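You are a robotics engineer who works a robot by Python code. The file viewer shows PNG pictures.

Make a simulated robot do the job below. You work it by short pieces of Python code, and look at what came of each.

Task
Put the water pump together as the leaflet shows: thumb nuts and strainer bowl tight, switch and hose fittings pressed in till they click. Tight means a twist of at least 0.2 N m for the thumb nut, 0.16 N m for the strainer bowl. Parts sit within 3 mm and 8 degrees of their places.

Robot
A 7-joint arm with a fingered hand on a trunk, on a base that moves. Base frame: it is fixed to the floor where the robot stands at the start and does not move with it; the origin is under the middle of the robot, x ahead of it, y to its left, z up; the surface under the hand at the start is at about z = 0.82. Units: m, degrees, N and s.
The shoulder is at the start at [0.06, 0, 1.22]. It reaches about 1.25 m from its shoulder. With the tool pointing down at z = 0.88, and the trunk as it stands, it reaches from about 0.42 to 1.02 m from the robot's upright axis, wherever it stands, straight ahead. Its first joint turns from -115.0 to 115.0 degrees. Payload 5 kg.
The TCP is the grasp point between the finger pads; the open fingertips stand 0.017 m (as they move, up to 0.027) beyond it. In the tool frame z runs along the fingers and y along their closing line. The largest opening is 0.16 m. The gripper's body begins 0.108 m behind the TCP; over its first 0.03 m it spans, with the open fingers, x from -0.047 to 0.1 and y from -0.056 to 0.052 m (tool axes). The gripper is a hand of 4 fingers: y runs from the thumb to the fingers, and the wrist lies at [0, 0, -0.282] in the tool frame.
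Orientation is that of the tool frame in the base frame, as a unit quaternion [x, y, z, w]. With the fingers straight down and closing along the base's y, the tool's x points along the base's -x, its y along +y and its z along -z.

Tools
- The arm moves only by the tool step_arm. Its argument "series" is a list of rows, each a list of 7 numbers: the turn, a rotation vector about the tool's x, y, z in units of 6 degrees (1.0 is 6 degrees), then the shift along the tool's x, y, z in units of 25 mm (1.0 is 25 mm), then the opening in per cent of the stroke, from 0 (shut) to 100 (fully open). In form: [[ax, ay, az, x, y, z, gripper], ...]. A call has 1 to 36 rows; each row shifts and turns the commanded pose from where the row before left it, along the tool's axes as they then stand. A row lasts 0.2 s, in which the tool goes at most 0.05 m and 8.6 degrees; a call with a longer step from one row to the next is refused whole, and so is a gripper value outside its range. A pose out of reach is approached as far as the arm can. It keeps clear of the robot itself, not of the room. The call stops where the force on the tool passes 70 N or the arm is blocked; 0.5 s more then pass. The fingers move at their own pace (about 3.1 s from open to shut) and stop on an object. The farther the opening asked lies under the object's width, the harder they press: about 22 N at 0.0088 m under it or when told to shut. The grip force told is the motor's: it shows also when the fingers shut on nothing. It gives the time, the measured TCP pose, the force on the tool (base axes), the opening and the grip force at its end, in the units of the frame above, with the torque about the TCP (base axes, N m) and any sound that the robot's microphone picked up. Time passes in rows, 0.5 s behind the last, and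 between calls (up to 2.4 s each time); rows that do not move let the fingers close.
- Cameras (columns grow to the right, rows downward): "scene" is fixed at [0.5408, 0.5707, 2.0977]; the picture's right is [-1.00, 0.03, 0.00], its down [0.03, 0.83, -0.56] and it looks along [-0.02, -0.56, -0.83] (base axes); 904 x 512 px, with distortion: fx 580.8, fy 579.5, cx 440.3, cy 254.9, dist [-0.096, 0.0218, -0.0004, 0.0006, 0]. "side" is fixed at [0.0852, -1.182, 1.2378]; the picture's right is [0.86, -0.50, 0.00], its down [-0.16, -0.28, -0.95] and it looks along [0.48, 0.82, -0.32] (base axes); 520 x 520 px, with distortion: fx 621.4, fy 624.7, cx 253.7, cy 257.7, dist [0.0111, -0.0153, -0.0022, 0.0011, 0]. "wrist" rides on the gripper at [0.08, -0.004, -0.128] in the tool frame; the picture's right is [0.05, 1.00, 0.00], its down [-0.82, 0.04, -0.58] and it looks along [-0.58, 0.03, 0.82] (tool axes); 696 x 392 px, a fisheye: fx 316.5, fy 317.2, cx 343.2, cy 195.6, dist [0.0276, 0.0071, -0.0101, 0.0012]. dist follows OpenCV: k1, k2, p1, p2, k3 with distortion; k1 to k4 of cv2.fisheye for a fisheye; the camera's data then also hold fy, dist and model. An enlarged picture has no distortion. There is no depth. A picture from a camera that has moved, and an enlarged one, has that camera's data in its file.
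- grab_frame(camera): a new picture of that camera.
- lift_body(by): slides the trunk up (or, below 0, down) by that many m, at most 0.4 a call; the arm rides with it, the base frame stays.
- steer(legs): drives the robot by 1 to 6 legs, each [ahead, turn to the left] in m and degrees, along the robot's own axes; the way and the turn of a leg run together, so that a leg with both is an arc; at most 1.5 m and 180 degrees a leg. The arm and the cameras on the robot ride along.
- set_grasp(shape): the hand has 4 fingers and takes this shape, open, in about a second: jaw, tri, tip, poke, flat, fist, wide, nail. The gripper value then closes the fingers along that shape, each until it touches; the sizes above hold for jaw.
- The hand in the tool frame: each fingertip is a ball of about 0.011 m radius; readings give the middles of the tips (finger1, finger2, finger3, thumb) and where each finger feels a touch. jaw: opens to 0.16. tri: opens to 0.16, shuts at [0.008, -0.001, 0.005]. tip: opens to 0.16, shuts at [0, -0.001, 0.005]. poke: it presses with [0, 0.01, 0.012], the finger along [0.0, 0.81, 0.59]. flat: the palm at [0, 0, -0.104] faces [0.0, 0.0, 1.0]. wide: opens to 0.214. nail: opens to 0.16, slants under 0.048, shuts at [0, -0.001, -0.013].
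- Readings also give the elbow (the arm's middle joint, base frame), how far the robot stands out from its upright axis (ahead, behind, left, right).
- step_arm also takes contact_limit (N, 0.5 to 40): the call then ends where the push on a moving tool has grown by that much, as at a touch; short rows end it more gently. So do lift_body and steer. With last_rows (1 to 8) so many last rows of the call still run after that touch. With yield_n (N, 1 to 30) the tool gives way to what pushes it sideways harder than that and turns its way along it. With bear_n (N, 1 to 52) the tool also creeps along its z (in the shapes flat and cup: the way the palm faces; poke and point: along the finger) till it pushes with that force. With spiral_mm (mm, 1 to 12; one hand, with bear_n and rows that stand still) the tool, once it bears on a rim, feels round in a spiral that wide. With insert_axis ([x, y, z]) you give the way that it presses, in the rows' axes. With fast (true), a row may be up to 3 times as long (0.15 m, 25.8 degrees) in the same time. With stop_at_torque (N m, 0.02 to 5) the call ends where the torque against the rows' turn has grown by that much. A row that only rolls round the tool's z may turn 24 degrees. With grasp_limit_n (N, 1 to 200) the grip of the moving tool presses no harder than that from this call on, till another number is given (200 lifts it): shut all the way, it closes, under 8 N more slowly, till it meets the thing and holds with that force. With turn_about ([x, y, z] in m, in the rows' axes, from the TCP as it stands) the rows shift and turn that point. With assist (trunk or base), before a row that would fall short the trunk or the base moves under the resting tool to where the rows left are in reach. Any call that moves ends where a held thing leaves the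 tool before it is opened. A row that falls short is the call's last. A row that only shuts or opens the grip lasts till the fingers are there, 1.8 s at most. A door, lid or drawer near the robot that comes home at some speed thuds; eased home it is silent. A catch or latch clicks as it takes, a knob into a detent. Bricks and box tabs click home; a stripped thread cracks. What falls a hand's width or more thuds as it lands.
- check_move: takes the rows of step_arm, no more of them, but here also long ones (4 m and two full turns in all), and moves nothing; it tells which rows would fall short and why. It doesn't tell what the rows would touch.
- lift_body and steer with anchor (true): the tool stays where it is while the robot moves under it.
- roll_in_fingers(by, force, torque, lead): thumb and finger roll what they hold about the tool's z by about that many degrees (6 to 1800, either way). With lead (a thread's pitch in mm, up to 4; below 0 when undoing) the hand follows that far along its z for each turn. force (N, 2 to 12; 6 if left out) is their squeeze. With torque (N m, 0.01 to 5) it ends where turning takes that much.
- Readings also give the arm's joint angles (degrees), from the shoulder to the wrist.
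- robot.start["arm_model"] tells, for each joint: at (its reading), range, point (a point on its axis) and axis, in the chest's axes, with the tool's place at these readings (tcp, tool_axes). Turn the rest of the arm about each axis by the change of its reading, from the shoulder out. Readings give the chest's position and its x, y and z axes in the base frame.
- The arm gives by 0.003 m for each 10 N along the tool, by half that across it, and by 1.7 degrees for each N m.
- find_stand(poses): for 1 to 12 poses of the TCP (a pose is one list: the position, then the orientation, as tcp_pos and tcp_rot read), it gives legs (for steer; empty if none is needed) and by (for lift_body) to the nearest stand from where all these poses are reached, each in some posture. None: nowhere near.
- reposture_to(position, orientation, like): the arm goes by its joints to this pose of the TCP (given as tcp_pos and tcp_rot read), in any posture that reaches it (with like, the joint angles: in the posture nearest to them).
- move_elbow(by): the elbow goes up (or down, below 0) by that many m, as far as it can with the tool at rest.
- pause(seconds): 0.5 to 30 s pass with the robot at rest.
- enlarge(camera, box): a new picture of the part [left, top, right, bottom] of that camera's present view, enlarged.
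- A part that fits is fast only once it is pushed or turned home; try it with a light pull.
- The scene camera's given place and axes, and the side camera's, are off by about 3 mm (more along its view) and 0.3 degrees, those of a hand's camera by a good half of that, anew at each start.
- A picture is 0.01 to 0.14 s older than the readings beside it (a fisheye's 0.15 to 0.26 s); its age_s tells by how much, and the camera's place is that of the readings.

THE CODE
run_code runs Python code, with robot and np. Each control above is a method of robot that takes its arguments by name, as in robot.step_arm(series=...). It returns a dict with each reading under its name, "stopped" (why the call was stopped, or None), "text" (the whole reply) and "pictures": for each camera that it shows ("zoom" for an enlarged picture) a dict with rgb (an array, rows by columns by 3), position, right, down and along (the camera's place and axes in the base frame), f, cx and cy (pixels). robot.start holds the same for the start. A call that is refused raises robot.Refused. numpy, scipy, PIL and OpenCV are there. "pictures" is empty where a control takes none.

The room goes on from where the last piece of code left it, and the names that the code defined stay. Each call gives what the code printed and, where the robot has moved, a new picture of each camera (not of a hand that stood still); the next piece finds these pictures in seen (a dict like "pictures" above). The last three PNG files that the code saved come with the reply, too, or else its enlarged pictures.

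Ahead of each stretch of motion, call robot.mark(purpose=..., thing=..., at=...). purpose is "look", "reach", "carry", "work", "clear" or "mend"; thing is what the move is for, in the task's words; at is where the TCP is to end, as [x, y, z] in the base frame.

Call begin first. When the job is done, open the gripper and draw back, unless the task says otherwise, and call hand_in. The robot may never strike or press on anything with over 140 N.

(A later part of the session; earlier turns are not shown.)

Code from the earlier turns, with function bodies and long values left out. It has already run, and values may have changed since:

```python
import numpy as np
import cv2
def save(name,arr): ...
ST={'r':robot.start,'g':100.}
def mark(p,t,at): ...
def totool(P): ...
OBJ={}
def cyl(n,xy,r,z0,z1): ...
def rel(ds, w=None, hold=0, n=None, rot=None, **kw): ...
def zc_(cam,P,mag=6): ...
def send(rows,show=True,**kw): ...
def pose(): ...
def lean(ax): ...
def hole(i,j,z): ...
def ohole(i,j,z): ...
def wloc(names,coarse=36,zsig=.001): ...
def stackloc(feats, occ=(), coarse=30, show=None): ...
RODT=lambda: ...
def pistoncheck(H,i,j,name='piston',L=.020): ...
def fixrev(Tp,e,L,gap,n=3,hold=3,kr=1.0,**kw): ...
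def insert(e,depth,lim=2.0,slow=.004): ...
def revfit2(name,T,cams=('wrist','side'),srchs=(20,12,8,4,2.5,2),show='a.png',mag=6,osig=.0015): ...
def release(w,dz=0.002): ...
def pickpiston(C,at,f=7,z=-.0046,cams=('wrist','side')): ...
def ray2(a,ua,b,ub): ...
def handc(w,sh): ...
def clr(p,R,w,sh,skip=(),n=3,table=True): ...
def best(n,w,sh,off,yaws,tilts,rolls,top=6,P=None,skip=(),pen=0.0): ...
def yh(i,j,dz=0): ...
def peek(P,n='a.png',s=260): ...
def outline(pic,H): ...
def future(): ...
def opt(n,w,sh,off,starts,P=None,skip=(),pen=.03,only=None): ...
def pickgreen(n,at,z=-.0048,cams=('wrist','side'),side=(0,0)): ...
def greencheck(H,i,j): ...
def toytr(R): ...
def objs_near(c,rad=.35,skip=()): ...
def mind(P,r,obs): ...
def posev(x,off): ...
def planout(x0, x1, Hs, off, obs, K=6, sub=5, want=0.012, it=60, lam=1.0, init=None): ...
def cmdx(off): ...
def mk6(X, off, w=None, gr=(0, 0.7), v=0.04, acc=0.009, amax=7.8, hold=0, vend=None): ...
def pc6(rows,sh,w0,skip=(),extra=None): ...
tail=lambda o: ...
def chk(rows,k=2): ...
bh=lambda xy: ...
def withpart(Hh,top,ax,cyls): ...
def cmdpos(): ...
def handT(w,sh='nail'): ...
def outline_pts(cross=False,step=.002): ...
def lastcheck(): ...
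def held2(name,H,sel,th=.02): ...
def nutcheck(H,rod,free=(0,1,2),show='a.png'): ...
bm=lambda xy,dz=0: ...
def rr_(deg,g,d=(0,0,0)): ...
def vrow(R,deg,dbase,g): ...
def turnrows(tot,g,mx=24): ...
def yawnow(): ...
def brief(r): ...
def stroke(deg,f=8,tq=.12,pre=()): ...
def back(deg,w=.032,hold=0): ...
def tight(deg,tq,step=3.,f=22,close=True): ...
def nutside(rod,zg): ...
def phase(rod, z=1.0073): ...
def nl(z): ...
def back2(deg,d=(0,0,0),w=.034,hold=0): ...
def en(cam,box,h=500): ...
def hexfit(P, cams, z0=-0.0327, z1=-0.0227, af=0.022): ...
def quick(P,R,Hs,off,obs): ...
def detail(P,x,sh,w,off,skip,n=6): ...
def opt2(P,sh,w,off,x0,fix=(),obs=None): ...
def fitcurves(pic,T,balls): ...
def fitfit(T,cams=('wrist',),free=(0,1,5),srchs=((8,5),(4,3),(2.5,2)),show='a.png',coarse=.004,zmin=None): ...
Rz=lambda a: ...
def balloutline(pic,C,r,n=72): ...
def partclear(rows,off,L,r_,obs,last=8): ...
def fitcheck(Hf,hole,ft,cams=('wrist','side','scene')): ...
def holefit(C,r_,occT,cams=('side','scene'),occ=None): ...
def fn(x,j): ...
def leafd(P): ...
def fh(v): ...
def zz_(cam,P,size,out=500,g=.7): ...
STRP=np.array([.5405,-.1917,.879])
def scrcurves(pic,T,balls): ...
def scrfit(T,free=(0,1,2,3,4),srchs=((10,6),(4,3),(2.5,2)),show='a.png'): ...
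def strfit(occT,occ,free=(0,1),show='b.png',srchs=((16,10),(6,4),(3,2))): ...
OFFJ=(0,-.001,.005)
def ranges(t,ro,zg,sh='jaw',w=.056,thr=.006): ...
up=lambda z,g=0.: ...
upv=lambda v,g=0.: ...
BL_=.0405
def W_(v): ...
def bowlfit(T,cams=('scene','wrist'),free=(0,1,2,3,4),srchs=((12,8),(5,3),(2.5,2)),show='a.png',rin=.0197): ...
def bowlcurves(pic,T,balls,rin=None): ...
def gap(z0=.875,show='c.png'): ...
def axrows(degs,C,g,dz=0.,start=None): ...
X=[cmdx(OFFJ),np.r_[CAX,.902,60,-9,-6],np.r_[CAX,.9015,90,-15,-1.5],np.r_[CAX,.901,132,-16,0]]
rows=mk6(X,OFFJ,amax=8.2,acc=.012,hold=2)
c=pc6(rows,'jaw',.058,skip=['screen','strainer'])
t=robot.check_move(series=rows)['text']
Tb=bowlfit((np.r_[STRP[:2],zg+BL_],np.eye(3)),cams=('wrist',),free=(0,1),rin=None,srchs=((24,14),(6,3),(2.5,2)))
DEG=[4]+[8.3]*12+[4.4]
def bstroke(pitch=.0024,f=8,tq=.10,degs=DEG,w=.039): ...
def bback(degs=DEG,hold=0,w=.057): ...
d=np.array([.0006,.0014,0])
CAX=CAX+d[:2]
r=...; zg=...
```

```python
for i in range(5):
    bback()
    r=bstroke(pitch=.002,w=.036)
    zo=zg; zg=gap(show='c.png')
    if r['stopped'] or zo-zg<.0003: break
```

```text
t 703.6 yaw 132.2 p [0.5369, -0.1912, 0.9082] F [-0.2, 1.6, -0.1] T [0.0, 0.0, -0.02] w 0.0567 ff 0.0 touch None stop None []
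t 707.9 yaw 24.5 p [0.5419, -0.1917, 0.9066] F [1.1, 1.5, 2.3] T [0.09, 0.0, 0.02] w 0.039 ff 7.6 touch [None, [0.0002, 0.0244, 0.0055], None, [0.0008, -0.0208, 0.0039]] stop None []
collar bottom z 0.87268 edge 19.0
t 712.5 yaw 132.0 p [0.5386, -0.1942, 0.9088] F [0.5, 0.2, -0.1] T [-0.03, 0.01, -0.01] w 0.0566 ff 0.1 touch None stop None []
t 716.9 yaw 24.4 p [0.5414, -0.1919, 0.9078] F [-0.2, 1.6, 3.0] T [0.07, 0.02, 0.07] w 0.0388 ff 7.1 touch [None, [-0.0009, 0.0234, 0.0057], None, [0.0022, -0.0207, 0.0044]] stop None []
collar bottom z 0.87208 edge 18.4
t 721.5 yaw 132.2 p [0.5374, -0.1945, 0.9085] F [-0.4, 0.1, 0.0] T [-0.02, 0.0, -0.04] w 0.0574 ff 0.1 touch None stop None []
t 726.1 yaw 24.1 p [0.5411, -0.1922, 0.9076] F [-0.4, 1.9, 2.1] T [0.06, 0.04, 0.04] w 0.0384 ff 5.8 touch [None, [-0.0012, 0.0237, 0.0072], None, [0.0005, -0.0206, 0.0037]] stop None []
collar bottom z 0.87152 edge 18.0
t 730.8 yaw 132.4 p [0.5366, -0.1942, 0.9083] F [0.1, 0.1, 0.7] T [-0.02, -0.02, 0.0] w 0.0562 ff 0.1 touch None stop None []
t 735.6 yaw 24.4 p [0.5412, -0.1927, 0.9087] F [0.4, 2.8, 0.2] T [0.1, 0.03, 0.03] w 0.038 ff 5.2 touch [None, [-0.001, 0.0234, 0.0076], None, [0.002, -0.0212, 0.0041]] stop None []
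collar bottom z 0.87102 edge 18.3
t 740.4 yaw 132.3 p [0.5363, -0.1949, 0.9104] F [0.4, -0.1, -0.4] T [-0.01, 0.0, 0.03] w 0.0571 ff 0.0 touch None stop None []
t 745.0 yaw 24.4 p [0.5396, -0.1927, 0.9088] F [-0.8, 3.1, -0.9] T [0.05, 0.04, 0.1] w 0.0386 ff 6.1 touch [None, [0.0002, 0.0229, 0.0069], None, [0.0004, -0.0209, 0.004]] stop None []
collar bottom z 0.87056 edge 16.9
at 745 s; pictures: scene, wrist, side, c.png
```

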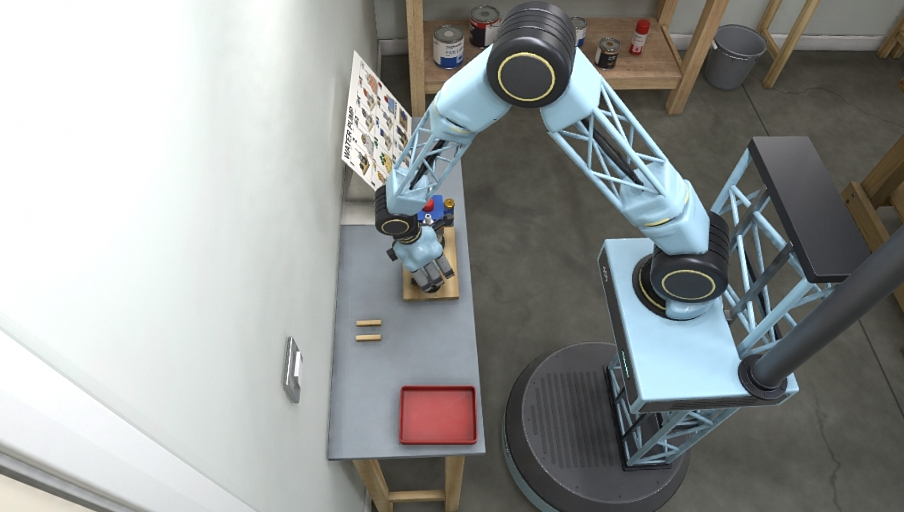

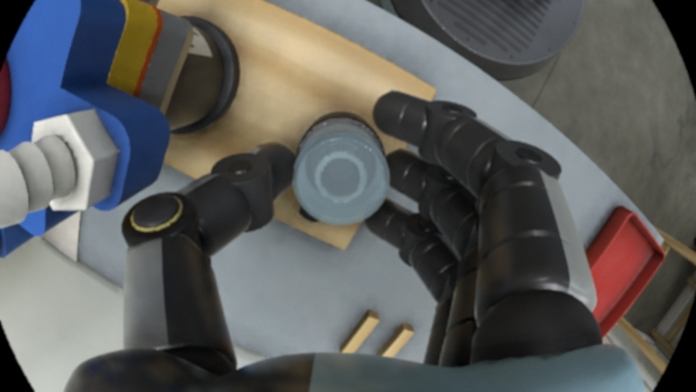

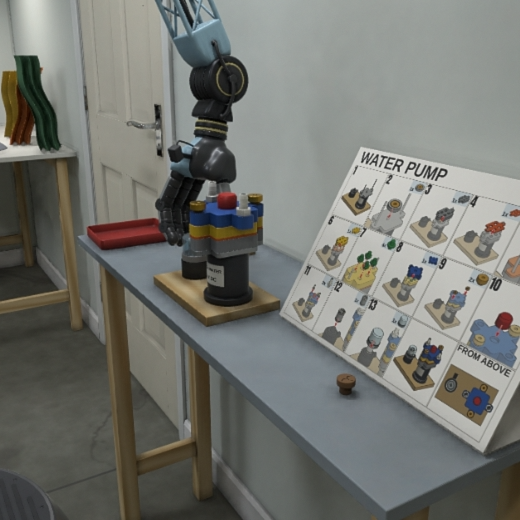

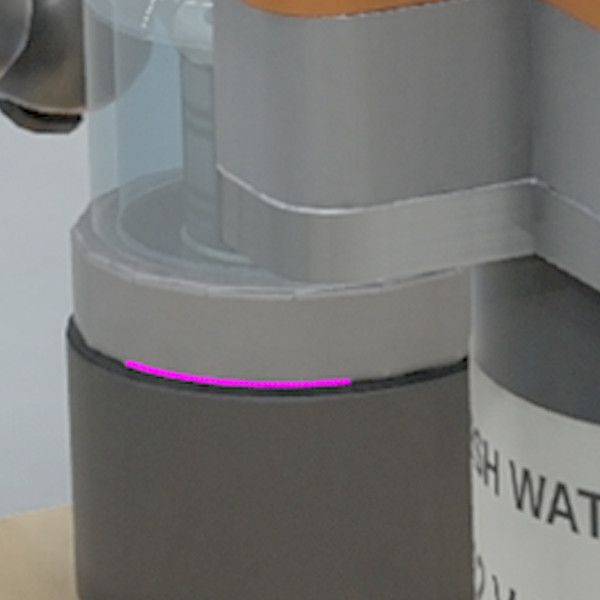

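```python
print(ST['cmd'][0],cmdpos(),pose()[0],toytr(pose()[1]),toytr(ST['cmd'][1]))
ST['cmd']=(cmdpos(),ST['cmd'][1]); x0=cmdx(OFFJ); print(x0,CAX)
r=send([[0,0,0,0,0,0,.057/.0016]],show=False); brief(r)
X=[x0,np.r_[CAX,.8985,60,-16,0],np.r_[CAX,.8965,132,-16,0]]
rows=mk6(X,OFFJ,amax=8.2,acc=.014,hold=2); c=pc6(rows,'jaw',.057,skip=['screen','strainer']); print(c[:3])
assert c[0][0]>5
r=send(rows); print('cmd',ST['cmd'][0],cmdpos())
zg=gap()
Tb=bowlfit((np.r_[STRP[:2],zg+BL_],np.eye(3)),cams=('wrist',),free=(0,1),rin=None,srchs=((24,14),(6,3),(2.5,2)))
print('axis at grip height in tool',totool(np.r_[Tb[0][:2],pose()[0][2]-.005])*1000)
```

```text
[ 0.5428 -0.1888  0.9007] [ 0.5398 -0.1942  0.9079] [ 0.5392 -0.1934  0.9103] [24.4718 -0.0433 15.9135] [24. -0. 16.]
[  0.5389  -0.1957   0.9031  24.     -16.      -0.    ] [ 0.5419 -0.1903]
t 746.5 yaw 24.4 p [0.54, -0.1939, 0.9088] F [-0.5, -0.6, -0.1] T [-0.02, 0.0, -0.02] w 0.0571 ff 0.1 touch None stop None []
[(9.5, 'yellow', 0), (9.6, 'blue', 0), (10.4, 'orange', 0)]
t 750.6 p [ 0.5408 -0.1898  0.9017] ypr [132.33  16.31  -0.16] F [-0.2, -0.1, -0.6] T [0.02, 0.01, 0.0] w 0.0574 ff 0.0 stop None
    mean force: [0.22, 0.41, 0.49]
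    fingertips: [[0.0299, 0.0387, 0.0057], [0.0007, 0.0386, 0.0059], [-0.0295, 0.0382, 0.0062], [-0.0001, -0.041, 0.004]]
    joint angles: [11.8, 33.5, -6.0, 134.9, -114.0, 5.5, -125.1]
    joints allow a turn about the tool's z of: [320.0, -90.0]
    meas-cmd mm [0.6 0.2 0.4] cmd ypr [132.  16.  -0.]
cmd [ 0.5402 -0.1899  0.9013] [ 0.5394 -0.1895  0.9014]
collar bottom z 0.87052 edge 12.1
bowl top [ 0.5423 -0.1911  0.911 ] bottom [ 0.5423 -0.1911  0.8705] lean [0. 0.] q 0.42 in tool [ 4.5 -0.2 -8.4]
axis at grip height in tool [ 0.4469 -0.1741  5.3409]
at 751 s; pictures: scene, wrist, side, c.png, a.png
```

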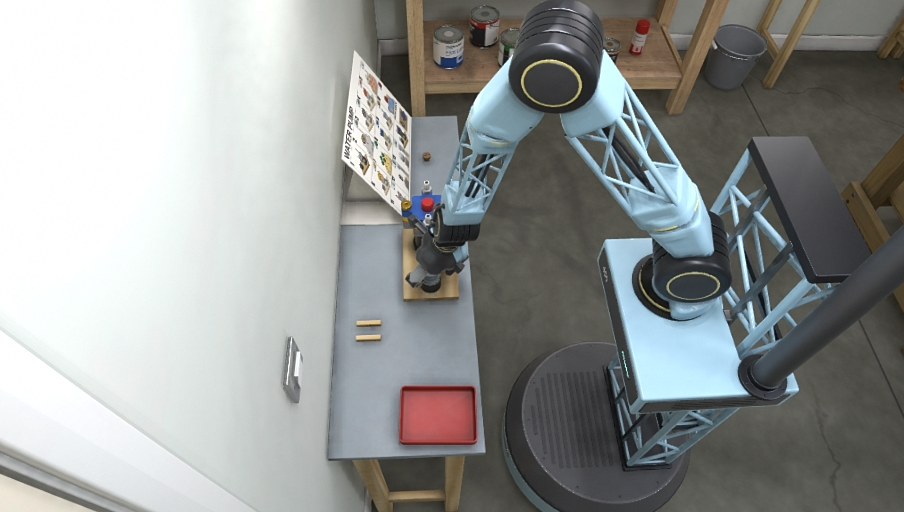

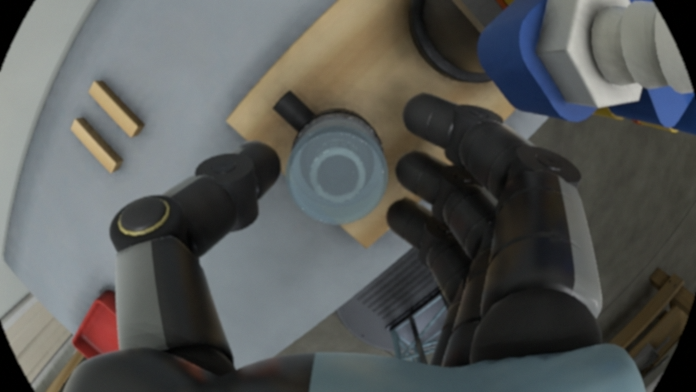

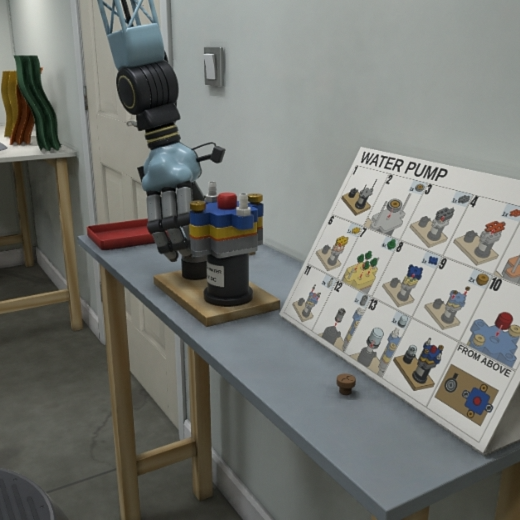

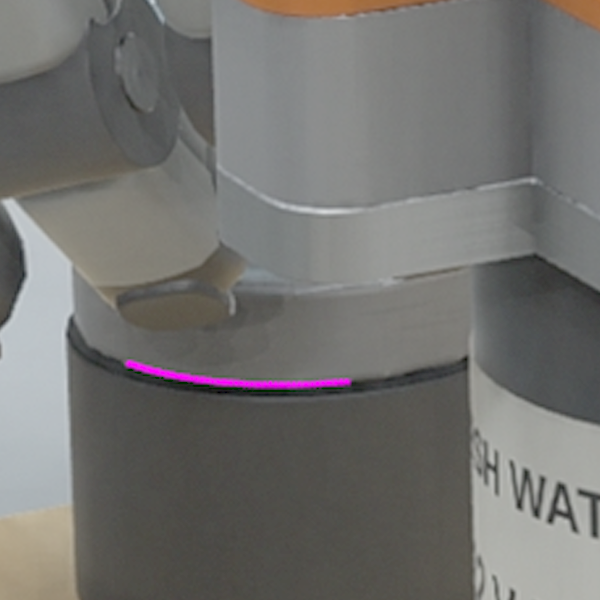

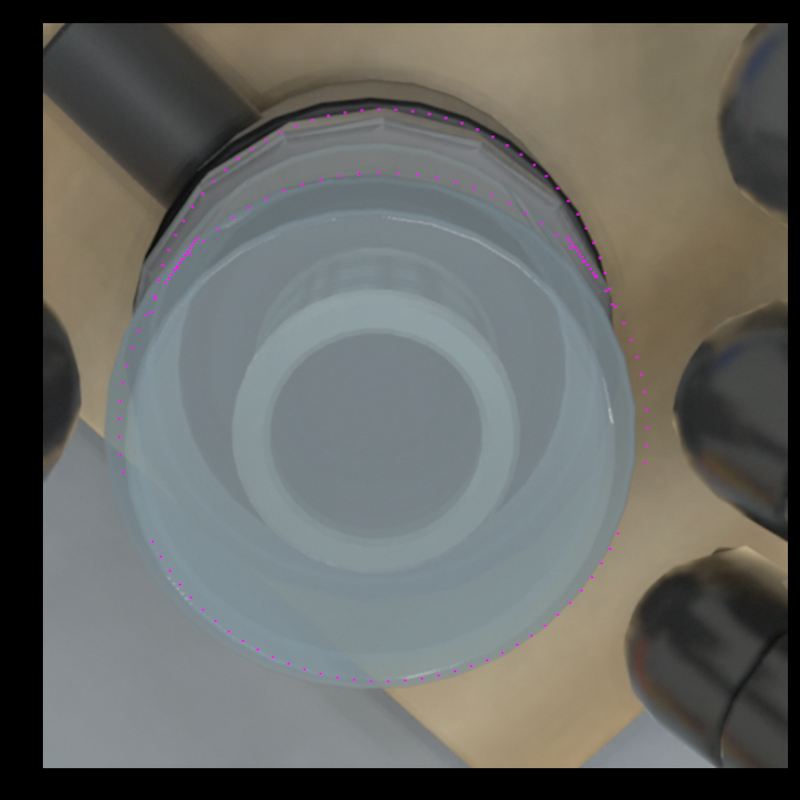

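```python
ST['cmd']=(cmdpos(),ST['cmd'][1]); CAX2=cmdx(OFFJ)[:2]; print(CAX2)
r=send([[0,0,0,0,0,0,.020/.0016]],show=False,grasp_limit_n=14); brief(r); print(r['fingertips'])
degs=[4]+[6.5]*15+[4.5]
r=send(axrows(degs,CAX2,.020/.0016,dz=-.0008),show=False,stop_at_torque=.15); brief(r); print(r['fingertips'])
if r['stopped']: ST['cmd']=(ST['cmd'][0],pose()[1])
ST['cmd']=(cmdpos(),ST['cmd'][1])
zg=gap()
```

```text
[ 0.5411 -0.1898]
t 751.7 yaw 132.3 p [0.5405, -0.1898, 0.9011] F [1.6, 1.0, 0.5] T [0.02, 0.02, -0.02] w 0.0342 ff 14.2 touch [None, [-0.0008, 0.0229, 0.0069], None, [0.001, -0.0219, 0.0051]] stop None []
[[0.03, 0.0233, 0.005], [0.0001, 0.0314, 0.0068], [-0.0301, 0.0202, 0.0055], [0.0, -0.033, 0.004]]
t 755.3 yaw 54.6 p [0.5436, -0.1892, 0.901] F [2.6, -0.5, 0.0] T [0.12, -0.07, -0.16] w 0.0324 ff 14.2 touch [[0.022, 0.0145, 0.0028], [-0.0002, 0.0244, 0.0074], [-0.0238, 0.0156, 0.0174], [0.0, -0.0211, 0.0041]] stop stopped in row 14: the torque grew by the amount asked; the commanded pose is now the measured one []
[[0.0305, 0.0187, 0.0043], [0.0002, 0.0324, 0.0071], [-0.0301, 0.0189, 0.0047], [-0.0003, -0.0308, 0.004]]
collar bottom z 0.87018 edge 15.8
at 755 s; pictures: scene, wrist, side, c.png
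```

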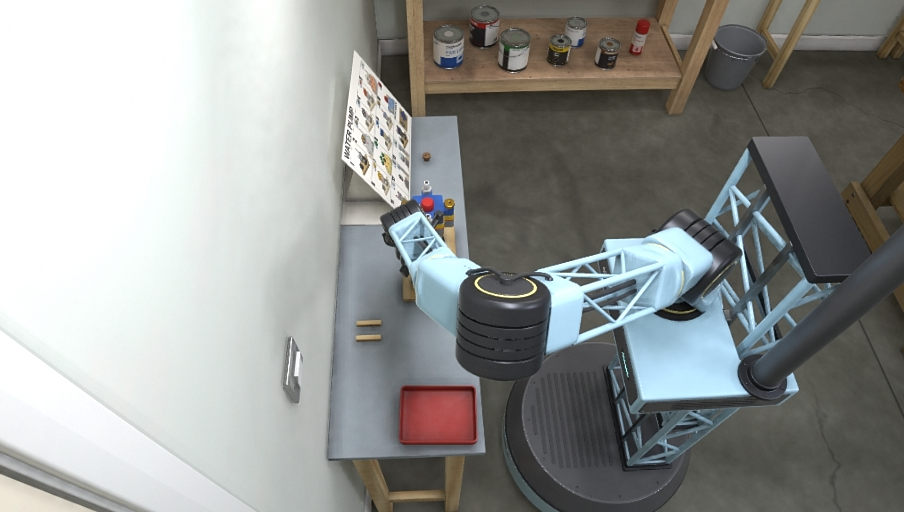

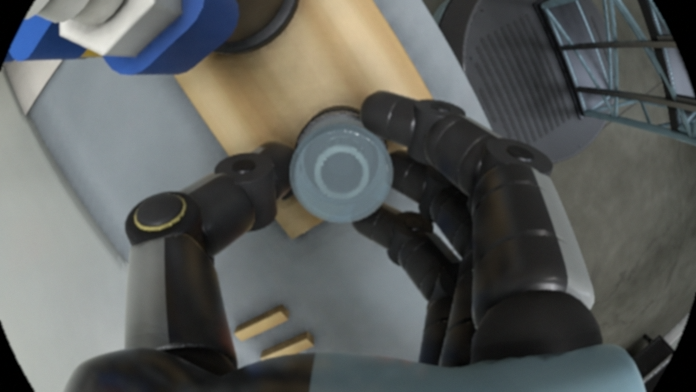

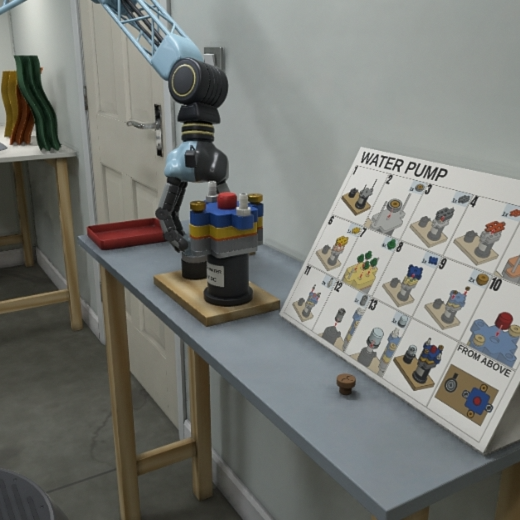

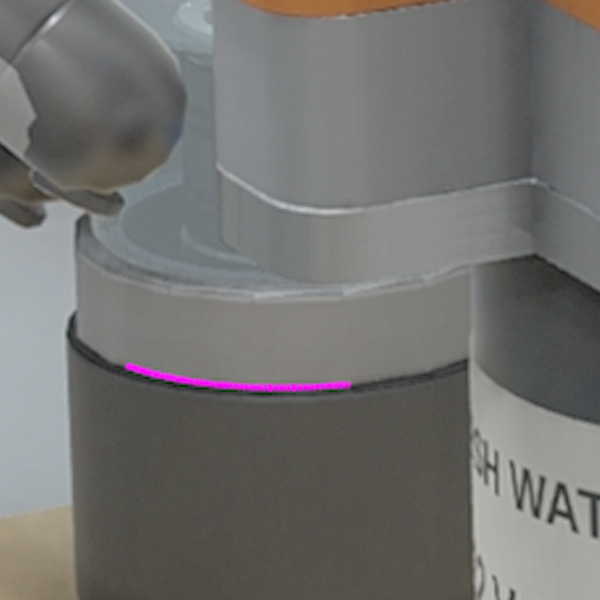

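```python
print(r['joint angles'],r['elbow'],r["joints allow a turn about the tool's z of"])
def bphase():
    z=zg+.0098; C=np.r_[STRP[:2],z]; pic=zc_('wrist',C,5); img=cv2.GaussianBlur(pic['rgb'].astype(np.float32),(0,0),1.0); return pic
CAX2=cmdx(OFFJ)[:2]; print(CAX2)
im0=zz_('side',np.r_[STRP[:2],.877],.07,600,.5)
r=send(axrows([1.5]*5,CAX2,.020/.0016),show=False,stop_at_torque=.45); brief(r); print(r['joint angles'],r['elbow'])
if r['stopped']: ST['cmd']=(ST['cmd'][0],pose()[1]); ST['cmd']=(cmdpos(),ST['cmd'][1])
zg=gap(show=None)
save('c.png',np.hstack([im0,zz_('side',np.r_[STRP[:2],.877],.07,600,.5)]))
```

```text
[-35.6, 62.9, -63.6, 121.8, -118.9, -45.6, -29.8] [0.4517, 0.2343, 1.4306] [210.0, -180.0]
[ 0.5426 -0.1909]
t 756.9 yaw 48.3 p [0.5435, -0.1897, 0.9011] F [3.0, -2.9, 0.1] T [0.05, 0.0, 0.31] w 0.0324 ff 13.6 touch [[0.0224, 0.0135, 0.0029], [-0.0008, 0.0246, 0.0072], [-0.0237, 0.0172, 0.0177], [0.0012, -0.0206, 0.0052]] stop None []
[-35.4, 64.4, -64.6, 120.7, -119.3, -48.6, -23.3] [0.4556, 0.2328, 1.4193]
collar bottom z 0.87016 edge 16.2
at 757 s; pictures: scene, wrist, side, c.png
```

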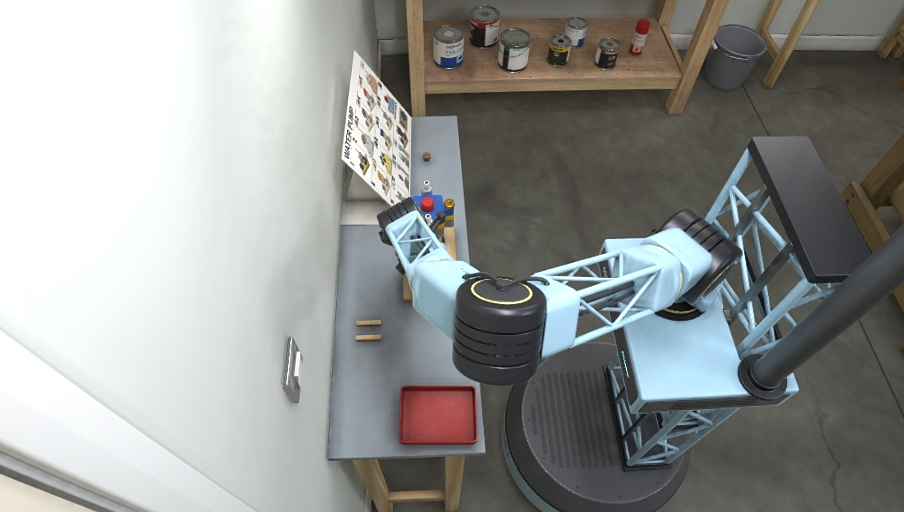

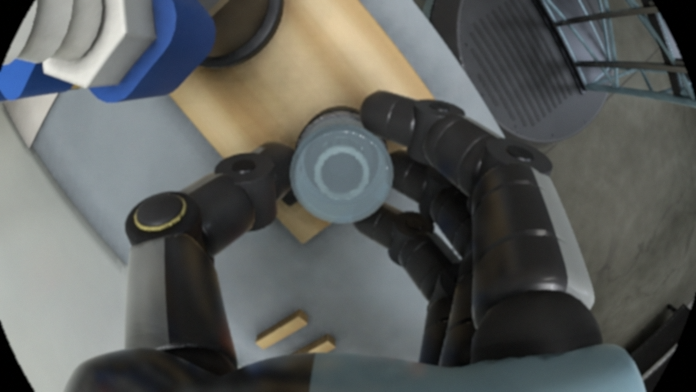

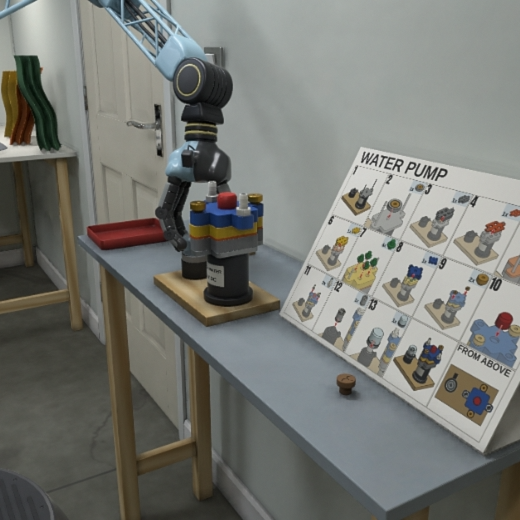

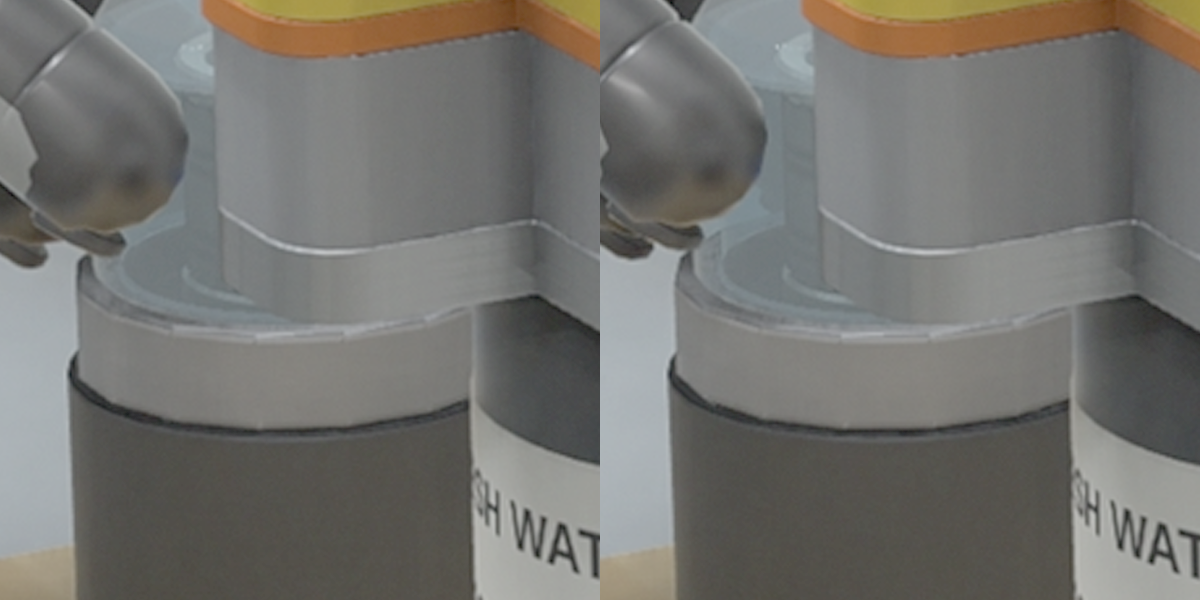

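```python
OBJ['bowl']=[]; cyl('bowl',STRP,.0236,.869,.9107); cyl('bowl',STRP,.026,.869,.8805)
tgt=np.array([.40,-.10,1.08])
mark('clear','strainer bowl',tgt)
r=send([[0,0,0,0,0,0,.066/.0016]],show=False,grasp_limit_n=200); brief(r); print(r['fingertips'])
ST['cmd']=(cmdpos(),ST['cmd'][1]); xs=cmdx(OFFJ); print(xs)
X=[xs,xs+[.003,.005,.034,3,0,0],[.52,-.145,.99,52,-12,0],[.45,-.11,1.06,50,-5,0],np.r_[tgt,48,0,0]]
rows=mk6(X,OFFJ,w=.10,gr=(.3,1.0),v=.03,acc=.007,hold=2); c=pc6(rows,'jaw',.066); t=robot.check_move(series=rows)['text']; print(len(rows),c,t[:100])
assert c[0][0]>3 and c[1][0]>8 and 'every row' in t
r=send(rows)
```

```text
t 758.5 yaw 47.3 p [0.5421, -0.189, 0.9011] F [0.1, -0.5, -0.7] T [0.01, -0.02, 0.04] w 0.0664 ff 0.1 touch None stop None []
[[0.0299, 0.0437, 0.0061], [0.0004, 0.0456, 0.0069], [-0.0313, 0.0429, 0.0058], [-0.0001, -0.0452, 0.0038]]
[  0.5424  -0.1913   0.8966  47.2043 -15.584   -0.2596]
15 [(7.6, 'bowl', 0), (18.2, 'screen', 0), (19.5, 'strainer', 0), (33.5, 'fitB', 0), (34.2, 'blue', 2), (41.3, 'grey', 1)] every row is in reach
fingertips at the last pose, as now bent (base frame): [[0.347, -0.092, 1.079]
t 761.6 p [ 0.3976 -0.0998  1.0866] ypr [48.42  0.1  -0.22] F [0.6, -0.1, 0.2] T [0.0, 0.02, 0.0] w 0.0965 ff 0.0 stop None
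    mean force: [-0.04, 0.08, -0.21]
    fingertips: [[0.0301, 0.0608, 0.0056], [-0.0007, 0.0597, 0.0062], [-0.0297, 0.06, 0.0056], [0.0002, -0.0622, 0.0043]]
    joint angles: [-64.0, 37.8, -97.0, 144.0, -130.8, -53.2, -27.7]
    joints allow a turn about the tool's z of: [230.0, -180.0]
    meas-cmd mm [-1.6 -0.5  1.6] cmd ypr [48.  0.  0.]
at 762 s; pictures: scene, wrist, side
```

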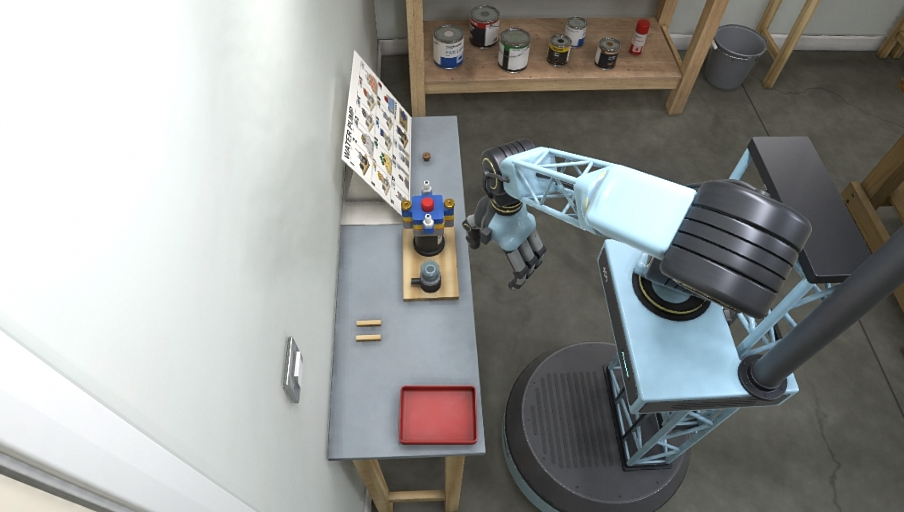

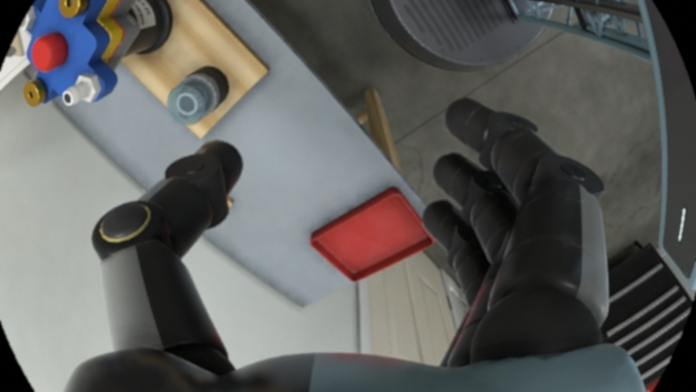

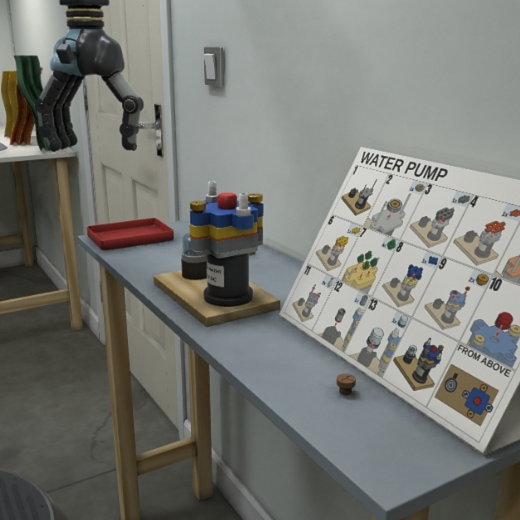

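```python
from PIL import Image
for cam in ['scene','side']:
    r=robot.grab_frame(camera=cam)
    p=r['pictures'][cam]
    Image.fromarray(p['rgb']).save(f'/tmp/final_{cam}.png')
print(r.get('tcp_pos'), r.get('opening'))
print(r['text'][:800])
```

```text
None None
taken
at 762 s; pictures: final_scene.png, final_side.png
```

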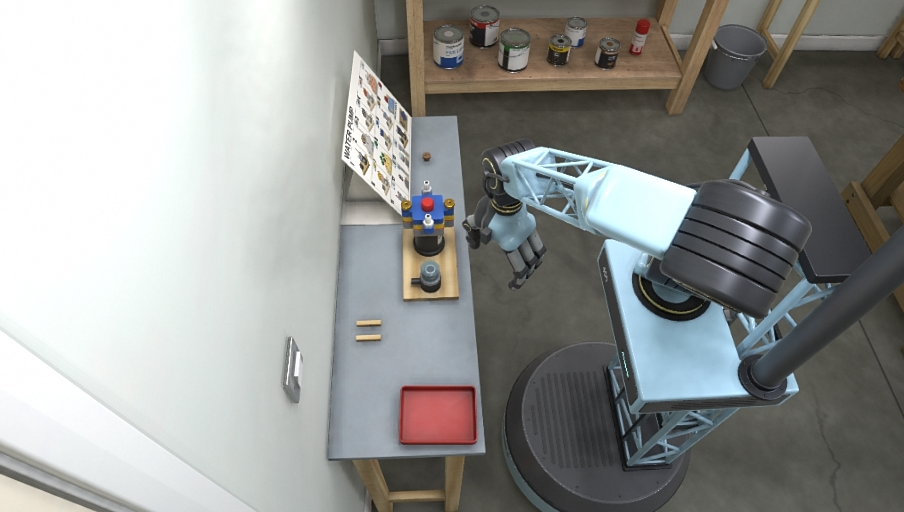

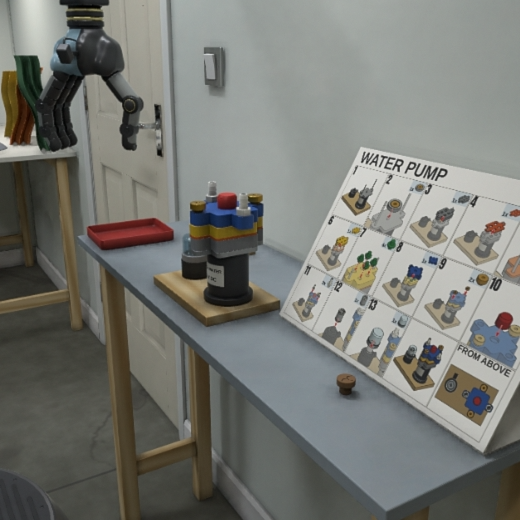

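Request:
hand_in()

```text
Handed in.
```

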